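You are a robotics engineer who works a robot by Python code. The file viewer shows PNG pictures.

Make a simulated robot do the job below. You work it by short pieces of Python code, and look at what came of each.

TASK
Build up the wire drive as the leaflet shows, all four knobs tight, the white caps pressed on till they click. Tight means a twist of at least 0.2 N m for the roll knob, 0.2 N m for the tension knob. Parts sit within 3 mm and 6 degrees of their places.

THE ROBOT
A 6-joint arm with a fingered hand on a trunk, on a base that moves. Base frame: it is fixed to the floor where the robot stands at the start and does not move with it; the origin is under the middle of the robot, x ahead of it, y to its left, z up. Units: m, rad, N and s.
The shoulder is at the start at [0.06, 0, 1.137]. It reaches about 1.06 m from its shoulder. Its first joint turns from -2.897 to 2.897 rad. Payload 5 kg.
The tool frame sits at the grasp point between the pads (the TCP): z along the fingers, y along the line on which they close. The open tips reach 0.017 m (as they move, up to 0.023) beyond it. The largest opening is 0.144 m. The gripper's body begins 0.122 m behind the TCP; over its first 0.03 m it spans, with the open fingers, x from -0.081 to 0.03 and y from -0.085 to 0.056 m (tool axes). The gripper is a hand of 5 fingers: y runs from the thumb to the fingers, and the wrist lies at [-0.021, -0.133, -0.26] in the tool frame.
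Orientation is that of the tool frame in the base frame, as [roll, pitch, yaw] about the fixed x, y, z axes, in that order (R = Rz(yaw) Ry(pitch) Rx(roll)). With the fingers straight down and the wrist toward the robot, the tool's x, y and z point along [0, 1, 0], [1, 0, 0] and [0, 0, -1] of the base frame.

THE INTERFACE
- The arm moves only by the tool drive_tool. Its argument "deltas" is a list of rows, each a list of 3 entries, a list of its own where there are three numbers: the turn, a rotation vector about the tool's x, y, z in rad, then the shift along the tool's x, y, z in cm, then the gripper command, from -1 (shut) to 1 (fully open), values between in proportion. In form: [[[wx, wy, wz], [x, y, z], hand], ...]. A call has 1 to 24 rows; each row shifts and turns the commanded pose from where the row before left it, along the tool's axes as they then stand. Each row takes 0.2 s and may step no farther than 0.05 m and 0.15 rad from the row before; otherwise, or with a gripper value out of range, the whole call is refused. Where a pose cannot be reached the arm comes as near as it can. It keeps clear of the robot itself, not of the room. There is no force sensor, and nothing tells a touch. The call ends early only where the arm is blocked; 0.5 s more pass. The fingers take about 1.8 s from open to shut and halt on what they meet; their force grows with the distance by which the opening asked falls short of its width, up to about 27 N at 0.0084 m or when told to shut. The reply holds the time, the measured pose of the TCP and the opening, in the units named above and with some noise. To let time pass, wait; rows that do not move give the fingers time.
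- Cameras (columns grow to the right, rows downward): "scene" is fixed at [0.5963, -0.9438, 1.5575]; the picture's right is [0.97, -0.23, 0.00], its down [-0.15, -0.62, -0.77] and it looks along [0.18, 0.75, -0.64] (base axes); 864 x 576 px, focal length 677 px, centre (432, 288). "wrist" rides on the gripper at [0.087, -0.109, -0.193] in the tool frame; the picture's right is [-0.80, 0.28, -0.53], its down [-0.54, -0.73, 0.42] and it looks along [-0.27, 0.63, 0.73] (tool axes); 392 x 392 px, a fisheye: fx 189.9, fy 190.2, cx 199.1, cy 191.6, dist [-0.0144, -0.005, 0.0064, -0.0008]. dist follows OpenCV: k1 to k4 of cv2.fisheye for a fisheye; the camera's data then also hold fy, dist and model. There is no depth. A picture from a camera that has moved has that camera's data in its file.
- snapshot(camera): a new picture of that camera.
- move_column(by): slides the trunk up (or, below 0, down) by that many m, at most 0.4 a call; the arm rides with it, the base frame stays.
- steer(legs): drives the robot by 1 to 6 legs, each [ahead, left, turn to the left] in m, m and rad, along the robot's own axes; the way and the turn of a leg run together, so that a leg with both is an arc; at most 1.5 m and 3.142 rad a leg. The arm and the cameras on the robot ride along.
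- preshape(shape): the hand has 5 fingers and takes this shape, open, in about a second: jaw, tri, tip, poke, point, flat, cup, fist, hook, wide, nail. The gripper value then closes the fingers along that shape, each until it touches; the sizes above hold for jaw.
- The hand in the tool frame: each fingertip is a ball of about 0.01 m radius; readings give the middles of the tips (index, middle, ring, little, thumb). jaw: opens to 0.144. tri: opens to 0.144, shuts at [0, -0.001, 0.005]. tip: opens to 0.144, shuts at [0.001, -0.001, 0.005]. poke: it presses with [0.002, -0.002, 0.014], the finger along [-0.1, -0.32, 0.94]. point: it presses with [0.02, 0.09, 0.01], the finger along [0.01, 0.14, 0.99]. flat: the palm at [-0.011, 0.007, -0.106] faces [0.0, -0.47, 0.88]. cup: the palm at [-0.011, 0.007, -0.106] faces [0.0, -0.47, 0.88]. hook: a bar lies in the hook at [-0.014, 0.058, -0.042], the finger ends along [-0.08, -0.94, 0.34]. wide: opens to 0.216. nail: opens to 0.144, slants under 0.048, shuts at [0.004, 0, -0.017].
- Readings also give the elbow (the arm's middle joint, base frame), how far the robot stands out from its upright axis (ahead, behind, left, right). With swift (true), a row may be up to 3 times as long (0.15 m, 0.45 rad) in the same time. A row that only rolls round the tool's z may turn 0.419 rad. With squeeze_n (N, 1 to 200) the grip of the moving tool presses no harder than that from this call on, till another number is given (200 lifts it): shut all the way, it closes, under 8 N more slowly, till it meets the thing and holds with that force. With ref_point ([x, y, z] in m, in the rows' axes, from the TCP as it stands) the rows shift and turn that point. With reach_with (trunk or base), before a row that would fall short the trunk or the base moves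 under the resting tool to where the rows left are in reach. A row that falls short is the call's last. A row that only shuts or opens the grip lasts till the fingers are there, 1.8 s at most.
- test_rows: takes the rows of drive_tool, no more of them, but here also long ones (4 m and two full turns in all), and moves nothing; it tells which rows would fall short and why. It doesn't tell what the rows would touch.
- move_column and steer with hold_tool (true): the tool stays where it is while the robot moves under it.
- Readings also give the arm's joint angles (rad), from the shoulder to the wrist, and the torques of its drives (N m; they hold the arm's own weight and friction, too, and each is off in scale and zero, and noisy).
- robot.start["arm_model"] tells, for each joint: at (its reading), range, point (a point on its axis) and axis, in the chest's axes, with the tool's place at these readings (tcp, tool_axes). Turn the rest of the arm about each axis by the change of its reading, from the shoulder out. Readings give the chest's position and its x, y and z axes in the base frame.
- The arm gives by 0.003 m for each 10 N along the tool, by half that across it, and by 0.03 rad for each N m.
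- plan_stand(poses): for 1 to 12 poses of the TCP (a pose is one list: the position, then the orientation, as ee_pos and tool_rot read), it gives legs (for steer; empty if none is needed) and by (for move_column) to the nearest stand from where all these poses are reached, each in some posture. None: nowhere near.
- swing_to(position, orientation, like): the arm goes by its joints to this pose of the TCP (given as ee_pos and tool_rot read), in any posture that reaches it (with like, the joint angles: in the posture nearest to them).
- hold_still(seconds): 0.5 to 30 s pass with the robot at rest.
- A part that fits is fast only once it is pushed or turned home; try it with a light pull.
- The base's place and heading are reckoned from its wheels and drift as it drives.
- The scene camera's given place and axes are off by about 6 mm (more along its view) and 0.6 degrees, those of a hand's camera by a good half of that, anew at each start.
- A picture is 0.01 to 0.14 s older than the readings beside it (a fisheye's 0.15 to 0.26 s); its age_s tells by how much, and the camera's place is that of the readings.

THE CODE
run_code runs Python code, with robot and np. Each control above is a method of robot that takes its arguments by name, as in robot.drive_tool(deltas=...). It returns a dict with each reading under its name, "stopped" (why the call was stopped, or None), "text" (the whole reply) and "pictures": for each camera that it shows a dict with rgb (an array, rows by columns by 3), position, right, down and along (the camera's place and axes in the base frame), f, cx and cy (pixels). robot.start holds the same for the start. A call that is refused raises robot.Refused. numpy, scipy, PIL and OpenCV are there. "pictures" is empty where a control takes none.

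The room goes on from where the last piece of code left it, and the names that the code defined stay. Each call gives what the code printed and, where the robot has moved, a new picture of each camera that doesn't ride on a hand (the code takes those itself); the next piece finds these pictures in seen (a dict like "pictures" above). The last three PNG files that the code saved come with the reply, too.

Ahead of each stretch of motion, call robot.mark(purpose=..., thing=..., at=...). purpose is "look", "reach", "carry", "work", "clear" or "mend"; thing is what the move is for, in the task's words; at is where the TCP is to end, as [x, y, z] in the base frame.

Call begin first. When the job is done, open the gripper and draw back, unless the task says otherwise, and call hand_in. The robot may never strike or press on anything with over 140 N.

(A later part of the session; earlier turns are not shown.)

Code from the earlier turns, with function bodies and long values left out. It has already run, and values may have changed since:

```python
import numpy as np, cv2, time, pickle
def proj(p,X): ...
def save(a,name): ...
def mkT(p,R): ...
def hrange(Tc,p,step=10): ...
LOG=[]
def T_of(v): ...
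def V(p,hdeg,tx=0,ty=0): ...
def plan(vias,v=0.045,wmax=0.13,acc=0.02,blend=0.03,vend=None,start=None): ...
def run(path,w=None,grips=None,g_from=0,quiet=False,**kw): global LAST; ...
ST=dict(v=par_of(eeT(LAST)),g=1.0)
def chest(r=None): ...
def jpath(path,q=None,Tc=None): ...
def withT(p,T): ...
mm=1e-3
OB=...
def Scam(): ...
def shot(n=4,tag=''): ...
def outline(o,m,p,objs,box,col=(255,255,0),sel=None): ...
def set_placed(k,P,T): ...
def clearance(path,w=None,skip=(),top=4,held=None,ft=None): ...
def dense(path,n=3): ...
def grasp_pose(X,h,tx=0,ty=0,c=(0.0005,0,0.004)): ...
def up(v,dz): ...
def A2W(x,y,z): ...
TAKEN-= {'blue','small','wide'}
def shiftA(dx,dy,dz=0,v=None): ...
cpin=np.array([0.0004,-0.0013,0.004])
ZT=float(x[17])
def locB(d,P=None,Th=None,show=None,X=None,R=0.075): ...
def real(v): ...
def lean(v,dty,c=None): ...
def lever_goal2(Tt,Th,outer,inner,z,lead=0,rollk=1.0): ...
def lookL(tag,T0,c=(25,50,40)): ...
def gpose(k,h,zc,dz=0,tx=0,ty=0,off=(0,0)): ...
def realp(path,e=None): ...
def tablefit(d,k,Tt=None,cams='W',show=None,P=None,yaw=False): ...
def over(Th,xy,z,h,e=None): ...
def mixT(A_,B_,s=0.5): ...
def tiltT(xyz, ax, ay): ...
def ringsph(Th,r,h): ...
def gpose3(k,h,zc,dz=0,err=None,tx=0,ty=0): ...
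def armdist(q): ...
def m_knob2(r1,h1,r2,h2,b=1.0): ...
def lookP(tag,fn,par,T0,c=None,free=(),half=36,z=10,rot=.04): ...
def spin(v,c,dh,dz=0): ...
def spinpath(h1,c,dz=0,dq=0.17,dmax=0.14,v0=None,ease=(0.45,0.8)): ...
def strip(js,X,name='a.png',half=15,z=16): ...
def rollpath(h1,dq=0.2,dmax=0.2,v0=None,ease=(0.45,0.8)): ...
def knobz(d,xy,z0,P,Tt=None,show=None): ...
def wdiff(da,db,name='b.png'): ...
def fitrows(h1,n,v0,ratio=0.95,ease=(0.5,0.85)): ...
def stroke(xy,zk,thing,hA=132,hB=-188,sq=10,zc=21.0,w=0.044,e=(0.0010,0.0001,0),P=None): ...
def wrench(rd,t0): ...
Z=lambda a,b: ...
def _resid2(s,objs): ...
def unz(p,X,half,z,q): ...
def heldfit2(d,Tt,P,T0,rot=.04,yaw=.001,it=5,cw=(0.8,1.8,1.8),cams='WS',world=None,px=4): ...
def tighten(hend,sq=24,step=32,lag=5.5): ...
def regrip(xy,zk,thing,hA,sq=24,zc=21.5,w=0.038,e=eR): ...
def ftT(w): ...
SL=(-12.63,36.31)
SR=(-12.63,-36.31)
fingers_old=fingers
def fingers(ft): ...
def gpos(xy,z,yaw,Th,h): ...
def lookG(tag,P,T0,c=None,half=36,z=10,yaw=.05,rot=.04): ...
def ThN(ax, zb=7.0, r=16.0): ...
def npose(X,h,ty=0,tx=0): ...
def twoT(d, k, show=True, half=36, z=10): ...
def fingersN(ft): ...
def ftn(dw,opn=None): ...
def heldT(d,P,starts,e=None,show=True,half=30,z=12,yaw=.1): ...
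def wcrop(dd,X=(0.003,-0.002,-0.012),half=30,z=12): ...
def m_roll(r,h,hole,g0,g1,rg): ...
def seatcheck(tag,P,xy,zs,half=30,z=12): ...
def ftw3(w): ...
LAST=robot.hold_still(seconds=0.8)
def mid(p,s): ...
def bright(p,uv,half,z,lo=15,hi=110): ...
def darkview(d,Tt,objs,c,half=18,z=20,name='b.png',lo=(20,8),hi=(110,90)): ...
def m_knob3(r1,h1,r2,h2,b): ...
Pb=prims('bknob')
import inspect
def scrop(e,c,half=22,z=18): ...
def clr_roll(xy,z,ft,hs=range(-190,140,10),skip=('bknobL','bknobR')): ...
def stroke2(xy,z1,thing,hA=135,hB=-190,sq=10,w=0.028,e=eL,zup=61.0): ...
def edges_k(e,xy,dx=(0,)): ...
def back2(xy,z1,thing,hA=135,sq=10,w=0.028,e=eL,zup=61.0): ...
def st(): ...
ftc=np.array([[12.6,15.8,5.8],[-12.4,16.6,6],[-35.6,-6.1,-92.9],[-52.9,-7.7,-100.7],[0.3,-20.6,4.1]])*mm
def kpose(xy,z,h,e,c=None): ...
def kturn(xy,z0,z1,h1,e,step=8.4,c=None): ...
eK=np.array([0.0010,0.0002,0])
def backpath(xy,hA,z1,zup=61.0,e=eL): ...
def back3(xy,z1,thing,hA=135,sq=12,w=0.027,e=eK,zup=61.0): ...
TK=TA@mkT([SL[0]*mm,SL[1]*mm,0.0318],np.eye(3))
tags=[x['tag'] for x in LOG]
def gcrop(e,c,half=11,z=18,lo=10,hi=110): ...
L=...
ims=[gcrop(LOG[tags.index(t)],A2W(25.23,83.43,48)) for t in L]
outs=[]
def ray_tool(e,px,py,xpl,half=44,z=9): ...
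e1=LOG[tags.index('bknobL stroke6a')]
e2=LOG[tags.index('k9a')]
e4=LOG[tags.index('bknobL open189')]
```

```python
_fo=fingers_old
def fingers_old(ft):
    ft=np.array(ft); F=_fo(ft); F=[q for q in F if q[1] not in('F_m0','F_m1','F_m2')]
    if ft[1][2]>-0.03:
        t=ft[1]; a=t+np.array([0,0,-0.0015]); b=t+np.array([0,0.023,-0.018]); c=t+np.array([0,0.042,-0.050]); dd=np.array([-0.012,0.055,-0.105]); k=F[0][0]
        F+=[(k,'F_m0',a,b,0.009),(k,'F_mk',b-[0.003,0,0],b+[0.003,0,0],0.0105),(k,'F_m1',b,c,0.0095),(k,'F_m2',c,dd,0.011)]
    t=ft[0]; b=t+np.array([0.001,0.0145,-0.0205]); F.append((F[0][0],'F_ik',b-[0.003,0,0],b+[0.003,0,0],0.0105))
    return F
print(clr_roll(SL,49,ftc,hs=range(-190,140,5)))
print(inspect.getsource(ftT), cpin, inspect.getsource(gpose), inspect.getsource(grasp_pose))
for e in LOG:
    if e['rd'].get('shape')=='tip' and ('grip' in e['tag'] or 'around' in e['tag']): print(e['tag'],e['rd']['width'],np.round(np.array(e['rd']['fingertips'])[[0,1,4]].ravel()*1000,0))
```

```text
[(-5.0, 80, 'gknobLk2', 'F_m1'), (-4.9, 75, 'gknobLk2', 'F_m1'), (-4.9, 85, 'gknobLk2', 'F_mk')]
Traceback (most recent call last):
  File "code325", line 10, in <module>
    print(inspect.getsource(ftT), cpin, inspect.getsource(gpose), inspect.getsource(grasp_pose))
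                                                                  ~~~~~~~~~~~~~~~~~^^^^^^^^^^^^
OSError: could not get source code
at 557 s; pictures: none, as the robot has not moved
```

```python
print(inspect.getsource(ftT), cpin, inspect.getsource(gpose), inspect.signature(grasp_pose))
for e in LOG:
    if e['rd'].get('shape')=='tip' and ('grip' in e['tag'] or 'around' in e['tag']): print(e['tag'],e['rd']['width'],np.round(np.array(e['rd']['fingertips'])[[0,1,4]].ravel()*1000,0))
for q in fingers(ftT(0.02)): print(q[1],np.round(np.array(q[2])*1000,1),np.round(np.array(q[3])*1000,1),round(q[4]*1000,1))
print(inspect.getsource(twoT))
```

```text
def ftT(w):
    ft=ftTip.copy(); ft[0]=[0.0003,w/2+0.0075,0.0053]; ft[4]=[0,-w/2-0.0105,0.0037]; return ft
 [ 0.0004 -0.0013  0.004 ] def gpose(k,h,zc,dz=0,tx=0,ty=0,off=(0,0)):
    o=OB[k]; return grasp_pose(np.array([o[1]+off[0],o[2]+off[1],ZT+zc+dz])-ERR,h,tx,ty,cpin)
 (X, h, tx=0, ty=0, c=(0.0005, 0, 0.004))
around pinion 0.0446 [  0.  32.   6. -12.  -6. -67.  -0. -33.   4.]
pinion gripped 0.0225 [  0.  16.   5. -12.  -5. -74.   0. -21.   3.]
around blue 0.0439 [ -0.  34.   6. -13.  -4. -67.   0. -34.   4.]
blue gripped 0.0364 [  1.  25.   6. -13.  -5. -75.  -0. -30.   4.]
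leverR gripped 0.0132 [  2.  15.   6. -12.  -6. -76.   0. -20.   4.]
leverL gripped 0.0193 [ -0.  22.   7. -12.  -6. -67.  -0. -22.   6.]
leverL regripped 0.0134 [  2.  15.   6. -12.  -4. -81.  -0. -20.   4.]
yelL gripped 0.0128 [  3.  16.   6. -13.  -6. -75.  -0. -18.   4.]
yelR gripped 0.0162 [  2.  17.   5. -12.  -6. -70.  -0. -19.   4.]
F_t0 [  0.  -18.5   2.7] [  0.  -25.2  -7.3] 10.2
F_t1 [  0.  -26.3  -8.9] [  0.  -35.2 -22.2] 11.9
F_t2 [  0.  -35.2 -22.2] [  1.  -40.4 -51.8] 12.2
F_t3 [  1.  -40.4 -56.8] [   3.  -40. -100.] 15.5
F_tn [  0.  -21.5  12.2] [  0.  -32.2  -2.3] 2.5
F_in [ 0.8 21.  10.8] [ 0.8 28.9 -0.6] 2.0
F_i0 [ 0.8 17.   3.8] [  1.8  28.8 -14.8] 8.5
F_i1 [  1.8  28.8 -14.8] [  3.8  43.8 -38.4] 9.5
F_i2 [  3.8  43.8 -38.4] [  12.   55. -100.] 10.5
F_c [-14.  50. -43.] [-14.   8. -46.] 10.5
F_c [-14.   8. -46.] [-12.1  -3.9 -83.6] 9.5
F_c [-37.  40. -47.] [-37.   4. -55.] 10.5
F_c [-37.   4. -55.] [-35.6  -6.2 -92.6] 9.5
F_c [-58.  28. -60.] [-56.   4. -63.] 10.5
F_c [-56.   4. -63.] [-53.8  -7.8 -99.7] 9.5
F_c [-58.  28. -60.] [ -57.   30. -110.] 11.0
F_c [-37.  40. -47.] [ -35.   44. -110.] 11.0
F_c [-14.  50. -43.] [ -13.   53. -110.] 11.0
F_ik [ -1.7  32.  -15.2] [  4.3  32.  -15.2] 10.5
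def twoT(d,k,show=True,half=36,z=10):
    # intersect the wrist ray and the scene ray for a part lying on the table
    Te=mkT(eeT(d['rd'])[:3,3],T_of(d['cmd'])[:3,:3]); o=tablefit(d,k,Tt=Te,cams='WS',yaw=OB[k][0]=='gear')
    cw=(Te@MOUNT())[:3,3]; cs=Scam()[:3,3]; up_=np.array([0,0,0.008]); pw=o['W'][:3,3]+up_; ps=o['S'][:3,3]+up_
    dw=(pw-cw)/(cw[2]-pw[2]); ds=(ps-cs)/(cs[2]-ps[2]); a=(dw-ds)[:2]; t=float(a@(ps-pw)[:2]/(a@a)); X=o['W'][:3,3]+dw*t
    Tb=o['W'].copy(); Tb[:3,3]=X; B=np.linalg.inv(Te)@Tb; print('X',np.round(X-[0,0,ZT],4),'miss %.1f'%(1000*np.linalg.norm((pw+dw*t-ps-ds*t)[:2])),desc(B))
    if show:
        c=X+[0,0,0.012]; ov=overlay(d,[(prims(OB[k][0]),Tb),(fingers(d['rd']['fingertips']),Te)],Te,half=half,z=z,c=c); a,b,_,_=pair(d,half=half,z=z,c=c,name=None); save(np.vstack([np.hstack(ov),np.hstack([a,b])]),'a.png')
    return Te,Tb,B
at 557 s; pictures: none, as the robot has not moved
```

```python
ftTc=ftT(0.021); ftTc[0]=[0.002,0.0195,0.0055]; ftTc[4]=[0,-0.022,0.004]
for z in (49,51,53): print('shut',z,clr_roll(SR,z,ftTc,hs=range(-200,135,5),skip=('bknobR',)))
for z in (58,61,64): print('open',z,clr_roll(SR,z,ftT(0.034),hs=range(-200,135,5),skip=('bknobR',)))
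for h in (125,110,100,90,-185,-195,-205): print(h,clearance([V(A2W(SR[0],SR[1],50),h)],ft=ftT(0.034),skip=('bknobR',),top=2))
o=OB['bknobR']; print(hrange(chest(),np.array([o[1],o[2],ZT+0.017])), hrange(chest(),A2W(SR[0],SR[1],50)))
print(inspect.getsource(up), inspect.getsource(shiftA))
```

```text
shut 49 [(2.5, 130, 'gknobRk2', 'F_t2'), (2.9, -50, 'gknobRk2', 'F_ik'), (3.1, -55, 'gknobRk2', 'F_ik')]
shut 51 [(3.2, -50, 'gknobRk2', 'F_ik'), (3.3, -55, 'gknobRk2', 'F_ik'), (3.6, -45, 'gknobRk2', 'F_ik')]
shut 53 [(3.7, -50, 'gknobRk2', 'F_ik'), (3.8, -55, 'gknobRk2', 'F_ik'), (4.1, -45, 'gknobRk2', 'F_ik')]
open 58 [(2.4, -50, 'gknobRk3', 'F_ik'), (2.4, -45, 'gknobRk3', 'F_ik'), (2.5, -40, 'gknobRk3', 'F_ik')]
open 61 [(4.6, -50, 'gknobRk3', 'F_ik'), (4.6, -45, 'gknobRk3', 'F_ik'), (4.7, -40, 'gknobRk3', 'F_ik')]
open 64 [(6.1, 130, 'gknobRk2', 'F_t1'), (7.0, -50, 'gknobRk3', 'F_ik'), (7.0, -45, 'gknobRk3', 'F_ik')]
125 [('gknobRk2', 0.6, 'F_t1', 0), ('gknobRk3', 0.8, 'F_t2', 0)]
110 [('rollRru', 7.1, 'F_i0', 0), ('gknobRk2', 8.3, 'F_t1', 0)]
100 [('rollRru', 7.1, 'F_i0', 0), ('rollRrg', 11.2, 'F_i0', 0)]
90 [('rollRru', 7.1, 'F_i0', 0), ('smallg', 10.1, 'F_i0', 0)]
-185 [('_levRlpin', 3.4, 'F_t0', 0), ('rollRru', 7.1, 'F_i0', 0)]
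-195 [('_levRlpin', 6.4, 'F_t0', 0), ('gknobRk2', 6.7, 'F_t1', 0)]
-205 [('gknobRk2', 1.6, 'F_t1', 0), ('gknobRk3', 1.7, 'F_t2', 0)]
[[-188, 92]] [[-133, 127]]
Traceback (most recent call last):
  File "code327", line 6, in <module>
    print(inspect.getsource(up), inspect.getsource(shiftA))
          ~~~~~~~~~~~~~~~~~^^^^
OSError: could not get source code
at 557 s; pictures: none, as the robot has not moved
```

```python
pp=[V(A2W(SR[0],SR[1],50),h) for h in range(-195,126,10)]
J=jpath(pp)
for x,j in zip(pp,J): print(round(np.degrees(x[3])),np.round(j,2))
for e in LOG:
    if 'gknobR t' in e['tag']: print(e['tag'],round(np.degrees(e['cmd'][3])),e['rd']['joint angles'])
```

```text
-195 [-0.21  0.4   0.    1.53 -0.53  2.26  2.77  1.  ]
-185 [-0.25  0.41  0.    1.51 -0.65  2.32  2.6   1.  ]
-175 [-0.29  0.42  0.    1.5  -0.76  2.37  2.45  1.  ]
-165 [-0.33  0.42  0.    1.5  -0.86  2.38  2.3   1.  ]
-155 [-0.37  0.4   0.    1.52 -0.94  2.37  2.18  1.  ]
-145 [-0.41  0.39  0.    1.54 -0.99  2.34  2.07  1.  ]
-135 [-0.45  0.36  0.    1.58 -1.04  2.28  1.98  1.  ]
-125 [-0.48  0.32  0.    1.63 -1.07  2.2   1.91  1.  ]
-115 [-0.52  0.28  0.    1.69 -1.09  2.12  1.84  1.  ]
-105 [-0.55  0.23  0.    1.75 -1.1   2.02  1.78  1.  ]
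-95 [-0.57  0.18  0.    1.82 -1.11  1.91  1.72  1.  ]
-85 [-0.59  0.12  0.    1.89 -1.12  1.79  1.66  1.  ]
-75 [-0.61  0.06  0.    1.96 -1.12  1.67  1.6   1.  ]
-65 [-0.61 -0.    0.    2.03 -1.12  1.55  1.53  1.  ]
-55 [-0.61 -0.06  0.    2.1  -1.11  1.41  1.45  1.  ]
-45 [-0.59 -0.13  0.    2.17 -1.08  1.27  1.36  1.  ]
-35 [-0.56 -0.19  0.    2.22 -1.04  1.13  1.25  1.  ]
-25 [-0.52 -0.24  0.    2.27 -0.98  0.97  1.11  1.  ]
-15 [-0.46 -0.29  0.    2.31 -0.87  0.82  0.92  1.  ]
-5 [-0.4  -0.32  0.    2.34 -0.69  0.69  0.65  1.  ]
5 [-0.32 -0.33  0.    2.35 -0.43  0.59  0.28  1.  ]
15 [-0.25 -0.33  0.    2.35 -0.11  0.55 -0.19  1.  ]
25 [-0.17 -0.31  0.    2.33  0.18  0.6  -0.66  1.  ]
35 [-0.11 -0.27  0.    2.3   0.37  0.7  -1.06  1.  ]
45 [-0.06 -0.22  0.    2.25  0.45  0.83 -1.37  1.  ]
55 [-0.03 -0.16  0.    2.2   0.47  0.97 -1.63  1.  ]
65 [-0.   -0.1   0.    2.14  0.44  1.11 -1.84  1.  ]
75 [ 0.01 -0.03  0.    2.07  0.39  1.25 -2.03  1.  ]
85 [ 0.01  0.03  0.    2.    0.32  1.38 -2.2   1.  ]
95 [-0.    0.09  0.    1.93  0.24  1.51 -2.36  1.  ]
105 [-0.02  0.15  0.    1.86  0.15  1.63 -2.52  1.  ]
115 [-0.04  0.21  0.    1.79  0.05  1.76 -2.68  1.  ]
125 [-0.07  0.26  0.    1.72 -0.06  1.87 -2.84  1.  ]
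gknobR turned 223 -188 [-0.157, 0.503, 0.0, 1.33, -0.798, 2.492, 2.464]
gknobR turned 548 -205 [-0.096, 0.475, 0.0, 1.374, -0.565, 2.36, 2.793]
gknobR turned 873 -205 [-0.096, 0.478, 0.0, 1.375, -0.562, 2.356, 2.796]
gknobR turned 1198 -205 [-0.096, 0.476, 0.0, 1.377, -0.559, 2.351, 2.801]
gknobR tighten -208 [-0.086, 0.473, 0.0, 1.388, -0.52, 2.323, 2.848]
gknobR tighten 2 -153 [-0.295, 0.482, 0.0, 1.374, -1.096, 2.482, 1.981]
gknobR tighten 3 -170 [-0.232, 0.51, 0.0, 1.333, -0.986, 2.531, 2.175]
at 557 s; pictures: none, as the robot has not moved
```

```python
dS=LOG[-1]; v0=ST['v'].copy()
vh=gpose('bknobR',-70,12.0*mm,dz=0.045); print(np.round(vh,4))
v1=v0.copy(); v1[2]+=0.014; v1[3]+=np.radians(4)
v2=V(A2W(SL[0]-4,SL[1]-12,98),-166)
v3=V([0.700,-0.26,ZT+0.16],-122)
path=plan([v1,v2,v3,vh],blend=0.012)
print(len(path),clearance(realp(dense(path),eK),ft=ftw3(0.030),skip=('bknobL',),top=5))
print(clearance(realp(dense(path),eK),ft=ftw3(0.030),top=3)); J=jpath(path); print(np.round(J[-1],2),J[:,7].min(),np.abs(np.diff(J[:,:7],axis=0)).max())
```

```text
[ 0.7132 -0.4885  0.8655 -1.2217  0.      0.    ]
18 [('_levLlpin', 2.6, 'F_t0', 0), ('bknobLk1', 3.4, 'F_t0', 0), ('bknobLk4', 3.7, 'F_t0', 0), ('bknobLk2', 4.1, 'F_t0', 0), ('bknobLk3', 4.9, 'F_t0', 2)]
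[('_levLlpin', 2.6, 'F_t0', 0), ('bknobLk1', 3.4, 'F_t0', 0), ('bknobLk4', 3.7, 'F_t0', 0)]
[ 0.29 -0.09  0.    2.29 -1.04  0.82  1.29  1.  ] 1.0 0.20267043317091726
at 557 s; pictures: none, as the robot has not moved
```

```python
robot.mark(purpose='clear',thing='left roll knob',at=v2[:3].tolist())
robot.mark(purpose='reach',thing='right roll knob',at=vh[:3].tolist())
run(path,w=0.030)
r=robot.preshape(shape='tip'); ST['g']=1.0; LAST.update({k:r[k] for k in r if k not in('pictures',)})
d=shot(5,'over bknobR'); print(d['rd']['shape'],d['rd']['ee_pos'])
d2=dict(d); d2['S']=dS['S']
Te,Tb,B=twoT(d2,'bknobR')
tags=[x['tag'] for x in LOG]
save(np.hstack([gcrop(LOG[tags.index(t)],A2W(25.23,83.43,48),half=14) for t in ('around rollA','around gearB','over bknobR')]),'b.png')
```

```text
t=561.5 pos=[ 0.7166 -0.4878  0.8669] h=-69.8 tilt=(-0.03,0.00) err_mm=[3.4 0.7 1.4] err_h=0.17 w=0.0311 idx=[0.0135 0.0244 0.0067] th=[-0.0006 -0.0271  0.0042] stop=None
tip [0.7166, -0.4879, 0.867]
bknobR W [ 0.7155 -0.4893] moved [ 1.6 -0.9] e 1.8
bknobR S [ 0.7137 -0.489 ] moved [-0.2 -0.6] e 2.7
X [ 0.7155 -0.4894 -0.0002] miss 1.8 tool xyz [-1.6   1.03 62.64] tilt(axis in tool x,y) [0. 0.] yaw 70.0
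at 567 s; pictures: scene, a.png, b.png
```

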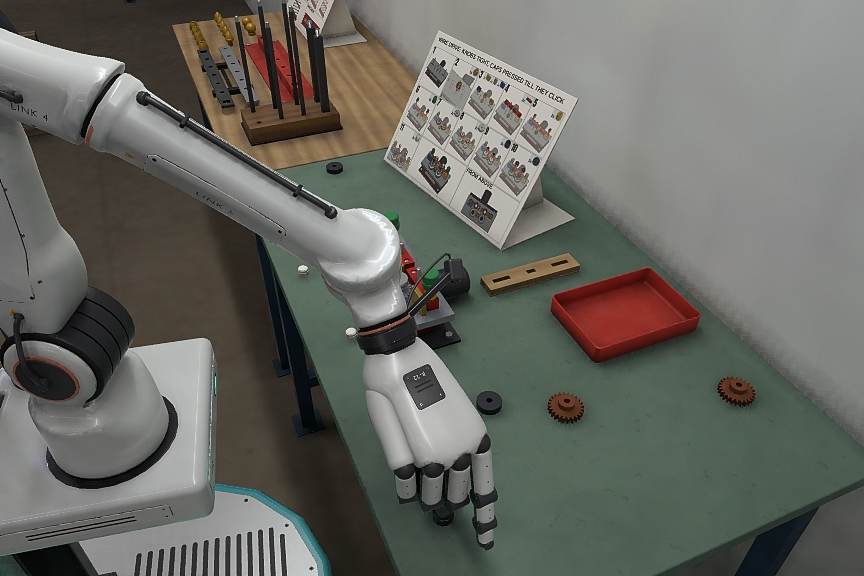

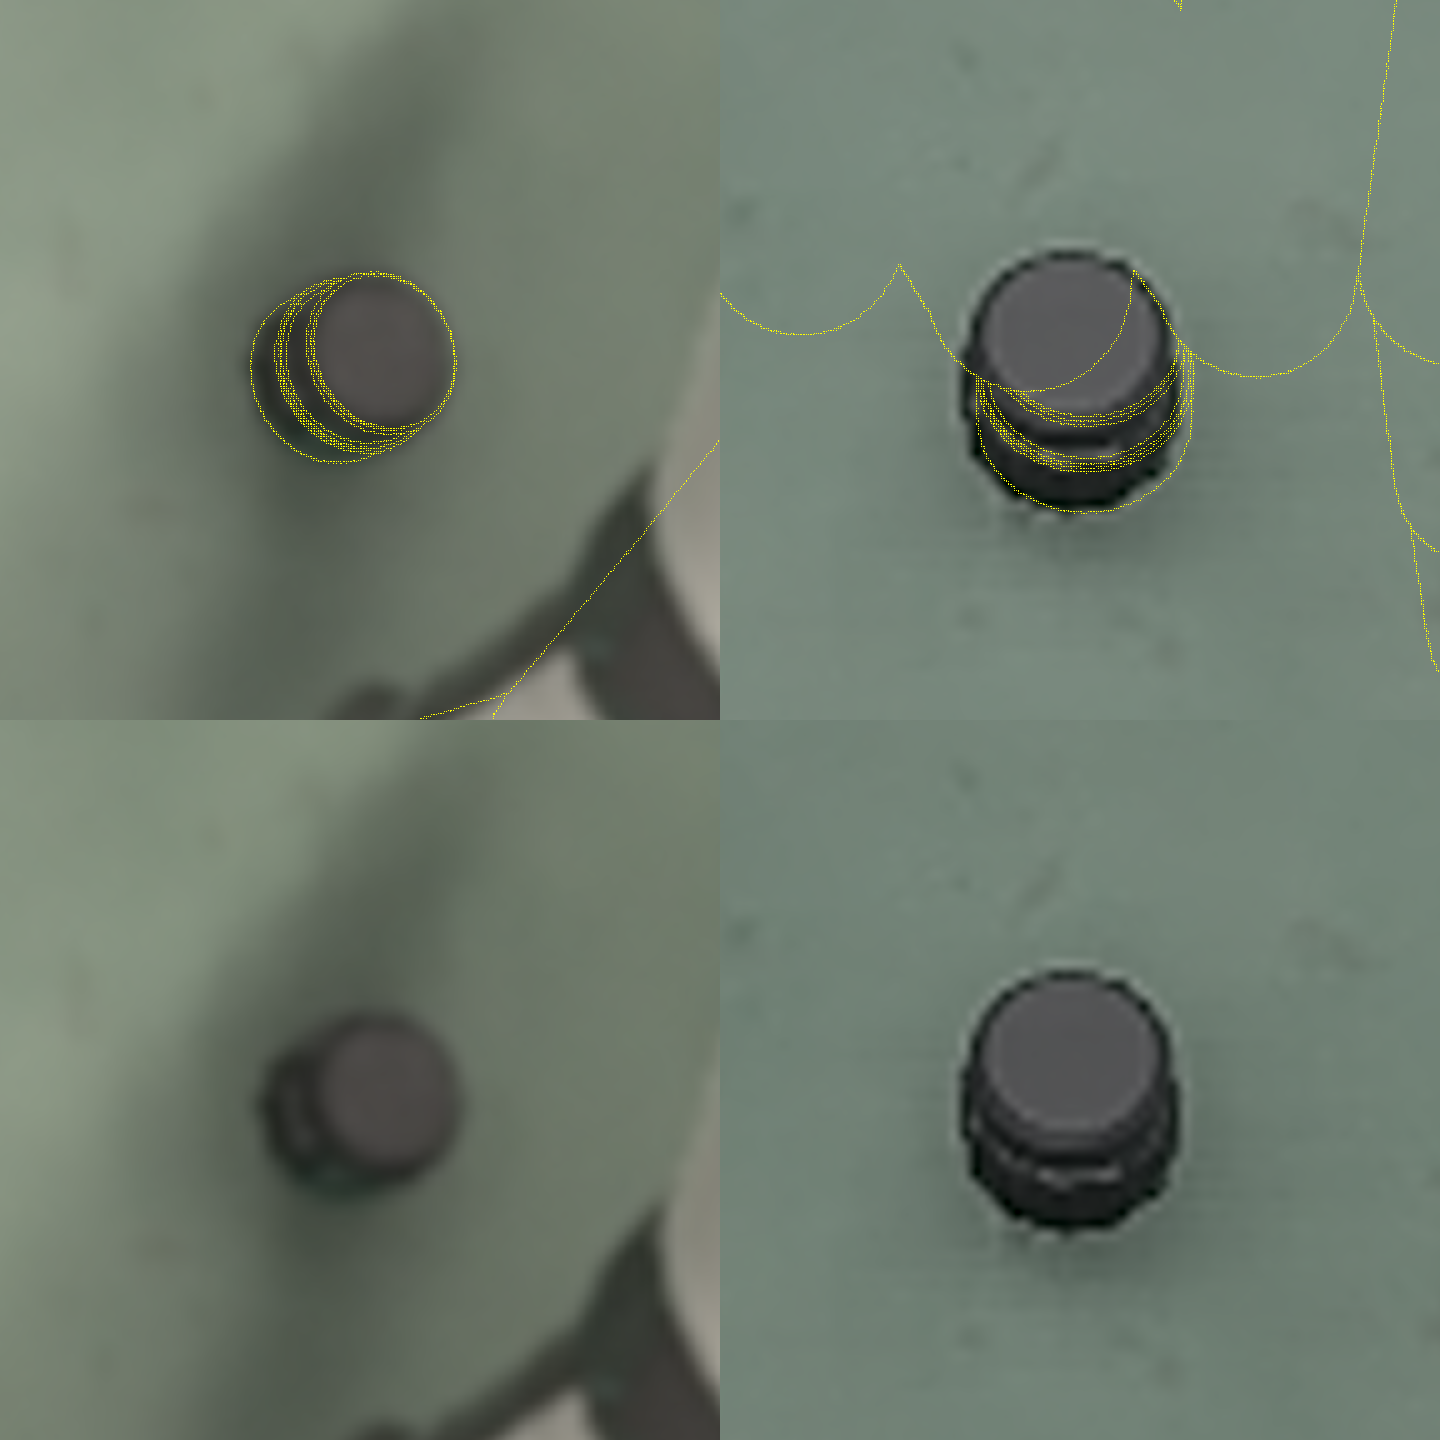

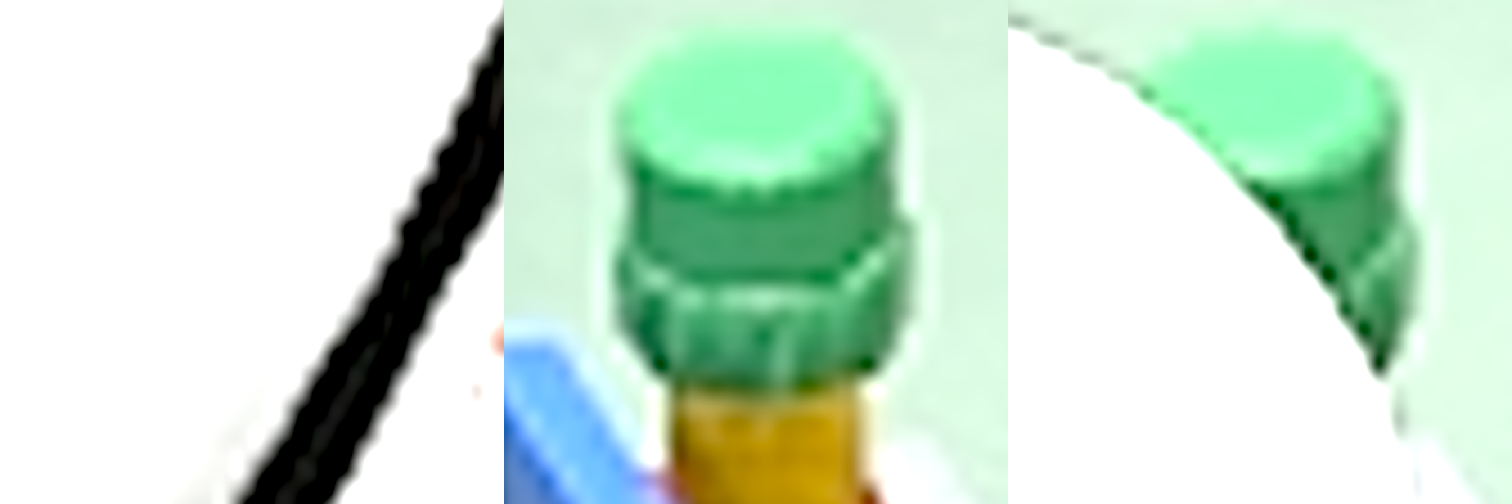

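```python
def toolshift(v,dxyz):
    o=np.array(v,float); o[:3]+=T_of(v)[:3,:3]@(np.array(dxyz)*mm); return o
v0=ST['v'].copy(); v1=toolshift(v0,[-1.9-0.8,1.4+1.3,63.3-18.0])
robot.mark(purpose='reach',thing='right roll knob',at=v1[:3].tolist())
a=np.array([0.05,0.17,0.33,0.5,0.67,0.82,0.94,1.0]); pp=[v0+(v1-v0)*x for x in a]
run(pp,w=0.040,squeeze_n=14)
d=shot(5,'around bknobR'); d2=dict(d); d2['S']=dS['S']; Te,Tb,B=twoT(d2,'bknobR'); print(d['rd']['width'],np.array(d['rd']['fingertips'])[[0,4]]*1000)
```

```text
t=569.0 pos=[ 0.7141 -0.4911  0.8198] h=-69.8 tilt=(0.09,0.00) err_mm=[ 2.5  0.8 -0.4] err_h=0.17 w=0.0386 idx=[0.0012 0.0255 0.0055] th=[ 0.0001 -0.0298  0.0033] stop=None
bknobR W [ 0.7154 -0.4885] moved [ 1.6 -0.1] e 1.8
bknobR S [ 0.7199 -0.4824] moved [6. 6.] e 0.1
X [ 0.7166 -0.485   0.0054] miss 2.5 tool xyz [ 4.41 -4.86  9.84] tilt(axis in tool x,y) [0. 0.] yaw 70.0
0.0386 [[  1.2  25.5   5.5]
 [  0.1 -29.8   3.3]]
at 569 s; pictures: scene, a.png
```

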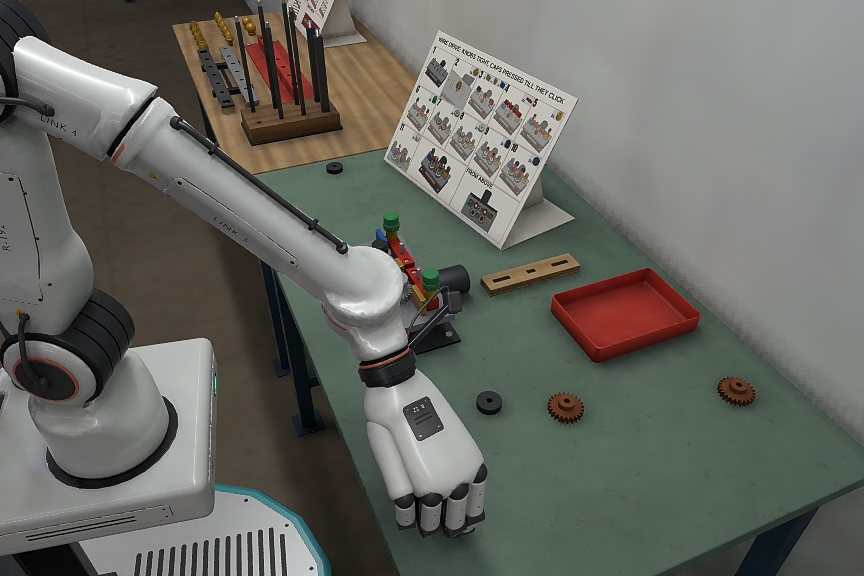

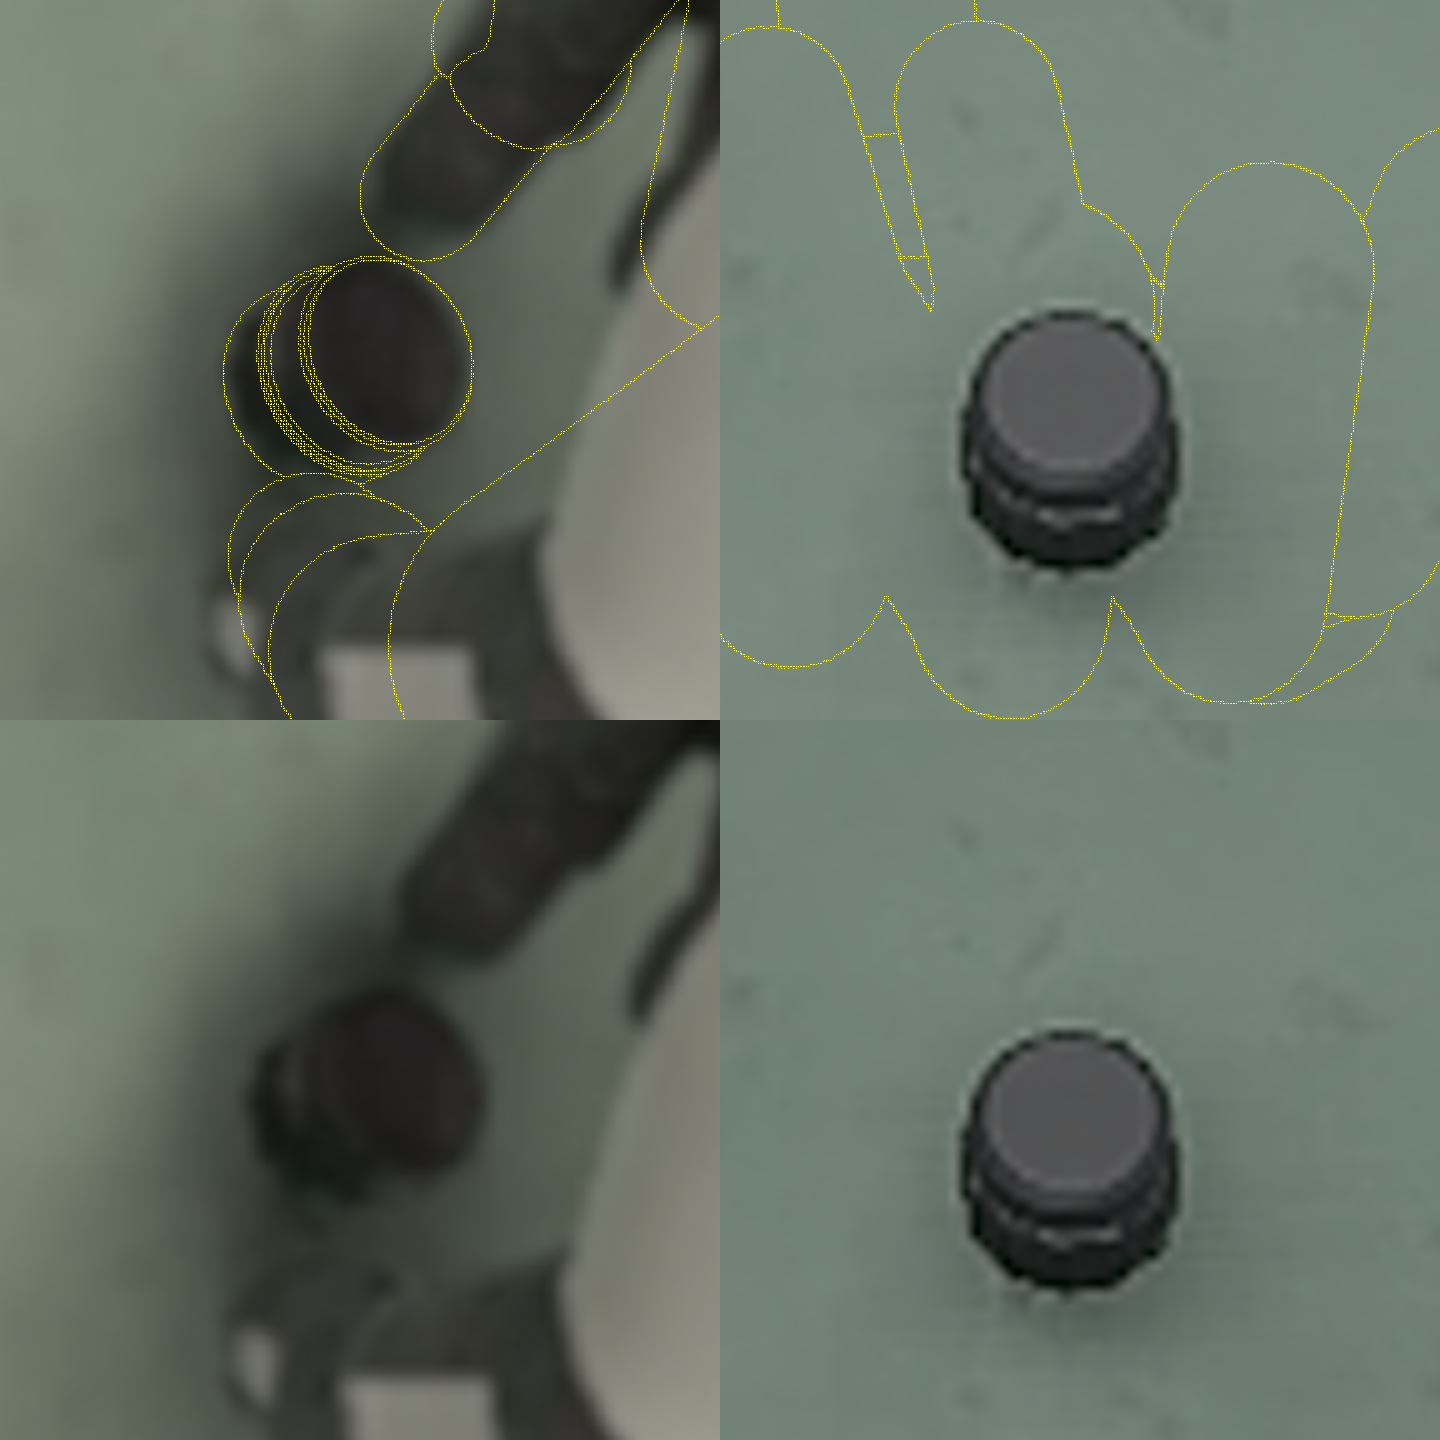

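```python
v0=ST['v'].copy(); robot.mark(purpose='reach',thing='right roll knob',at=v0[:3].tolist())
run([v0]*4,w=0,squeeze_n=14); st(); dg=shot(5,'bknobR gripped')
robot.mark(purpose='carry',thing='right roll knob',at=A2W(SR[0],SR[1],61).tolist())
run([toolshift(v0,[0,0,-z]) for z in (2,6,12)],w=0,squeeze_n=14); st(); d=shot(5,'bknobR lifted')
save(np.hstack([wcrop(dg),wcrop(d)]),'b.png')
save(np.hstack([gcrop(LOG[[x['tag'] for x in LOG].index(t)],A2W(25.23,83.43,48),half=14,hi=150) for t in ('around gearB','around bknobR','bknobR lifted')]),'c.png')
```

```text
t=571.1 pos=[ 0.714  -0.4911  0.82  ] h=-69.8 tilt=(-0.03,0.00) err_mm=[ 2.4  0.8 -0.2] err_h=0.17 w=0.0192 idx=[0.0004 0.0181 0.0063] th=[-0.0004 -0.0213  0.0045] stop=None
    [  0.4  18.1   6.3 -12.4  -4.7 -81.4  -0.4 -21.3   4.5] [-2.07, -16.54, -0.18, -11.22, -1.55, -0.03, 0.21]
t=572.2 pos=[ 0.714  -0.4911  0.832 ] h=-69.8 tilt=(-0.03,0.06) err_mm=[ 2.4  0.8 -0.2] err_h=0.17 w=0.0192 idx=[0.0004 0.0181 0.0063] th=[-0.0004 -0.0213  0.0045] stop=None
    [  0.4  18.1   6.3 -12.2  -2.5 -83.7  -0.4 -21.3   4.5] [-2.46, -16.15, -0.27, -11.82, -1.62, -0.05, 0.24]
at 572 s; pictures: scene, b.png, c.png
```

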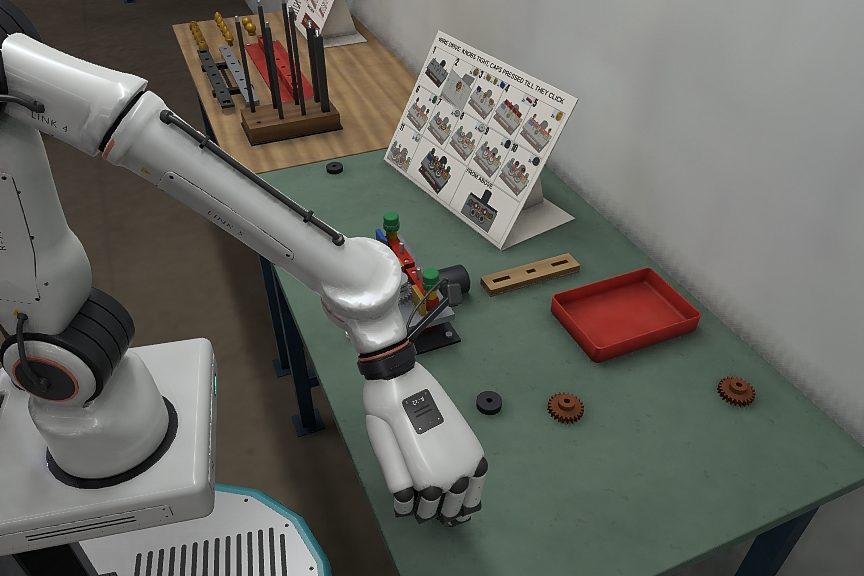

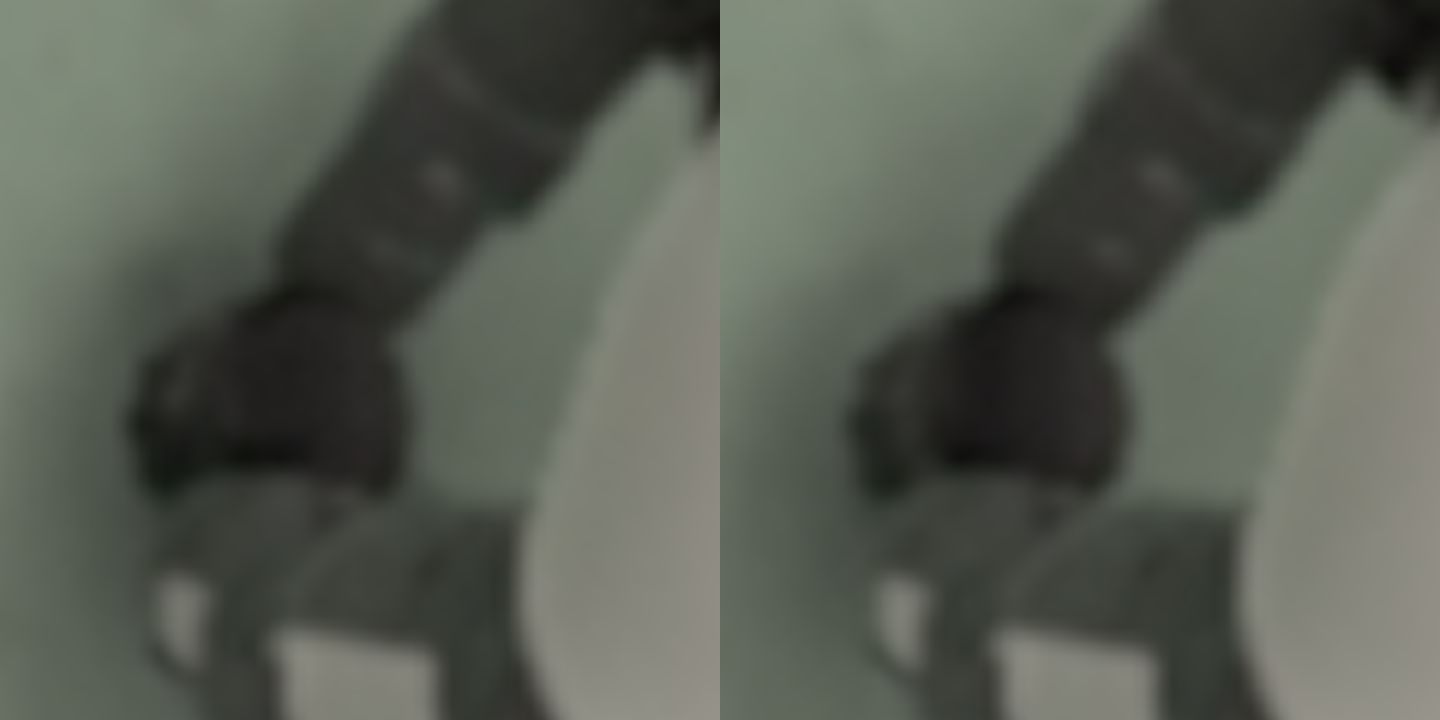

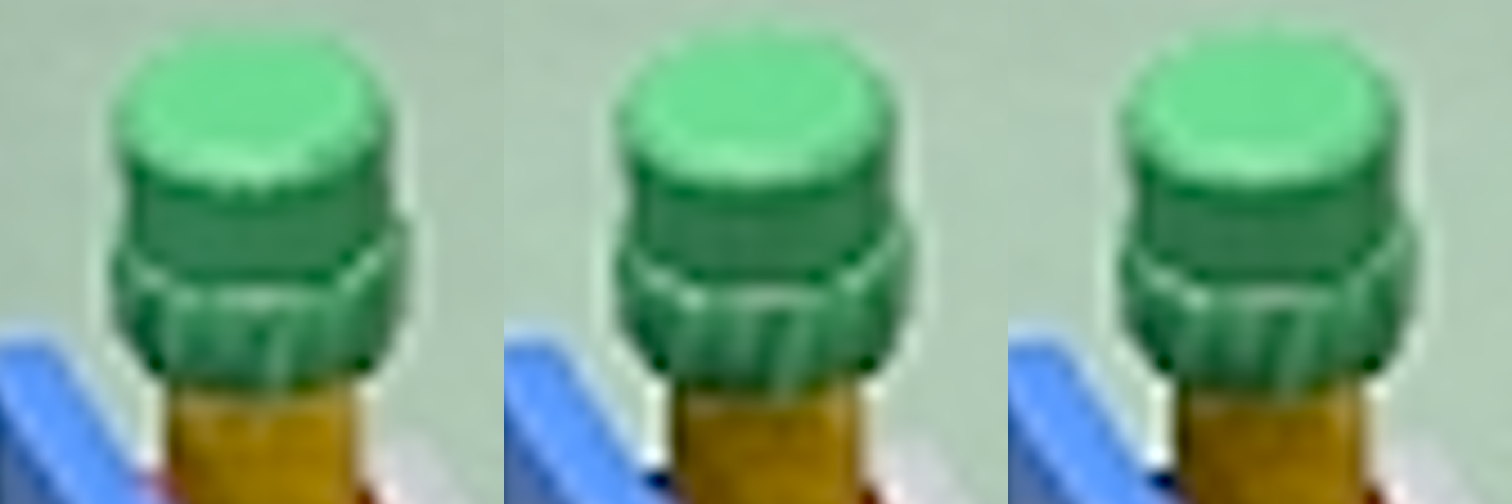

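```python
TAKEN.add('bknobR') if isinstance(TAKEN,set) else TAKEN.append('bknobR')
Th=tiltT((1.2,-1.4,16.5),0,0); eS=np.array([0.0012,0.0,0.0])
def vfor(xy,z,h,Th,e):
    v=V(A2W(xy[0],xy[1],z)-np.array(e),h); v[:3]-=T_of(v)[:3,:3]@Th[:3,3]; return v
vg=vfor(SR,45.5,35,Th,eS); v0=ST['v'].copy()
v1=V([0.712,-0.44,ZT+0.10],-58); v2=V([0.715,-0.24,ZT+0.175],-10); v3=vg.copy(); v3[2]+=0.035; v3[3]-=np.radians(9); v3[1]-=0.008
path=plan([v1,v2,v3,vg],blend=0.015)
ftR=np.array(LAST['fingertips'])
print(len(path),clearance(realp(dense(path),eS),ft=ftR,held=ringsph(Th,0.0133,0.0186),top=5)); J=jpath(path); print(J[:,7].min(),np.abs(np.diff(J[:,:7],axis=0)).max())
```

```text
17 [('_tsR', 3.8, 'held', 51), ('table', 9.2, 'held', 0), ('rollRru', 11.9, 'held', 51), ('_sR', 12.7, 'held', 51), ('rollRrg', 15.9, 'held', 51)]
1.0 0.20498767290665054
at 572 s; pictures: none, as the robot has not moved
```

```python
robot.mark(purpose='carry',thing='right roll knob',at=vg[:3].tolist())
run(path,w=0,squeeze_n=14); st(); t1=LAST['joint torques']
d,Tt,Th1=lookG('bknobR over shaft',Pb,Th,yaw=.001,half=30,z=12)
darkview(d,Tt,[(Pb,Tt@Th1)],(Tt@Th1)[:3,3]+[0,0,0.006],half=20,z=18,name='c.png')
```

```text
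t=576.0 pos=[ 0.7291 -0.1338  0.9348] h=34.9 tilt=(0.03,-0.17) err_mm=[2.3 1.3 0.1] err_h=-0.10 w=0.0193 idx=[0.0004 0.0181 0.0063] th=[-0.0004 -0.0213  0.0045] stop=None
    [  0.4  18.1   6.3 -12.2  -2.5 -83.7  -0.4 -21.3   4.5] [-1.79, -12.28, -0.2, -14.05, 0.83, -0.93, 0.26]
vs cmd (mm,mrad): vis [ 1.6  1.  -0.2  4.9  3.8 -3.7] ee [ 2.3  1.3  0.1 -1.7  0.6 -3. ] cam [ 0.9  0.9  1.7 -0.6 -2.9 -5.5]
inner shift [0.1  0.03] tool moves by [-0.06  0.08 -0.04] n 3308
tool xyz [ 1.84 -0.82 16.65] tilt(axis in tool x,y) [-0.7 -0.7] yaw -0.0 dz -0.91 e 2.58
asm xyz [-11.85 -34.61  45.11] tilt [-0.24 -0.63] yaw 25.22
at 576 s; pictures: scene, b.png, c.png
```

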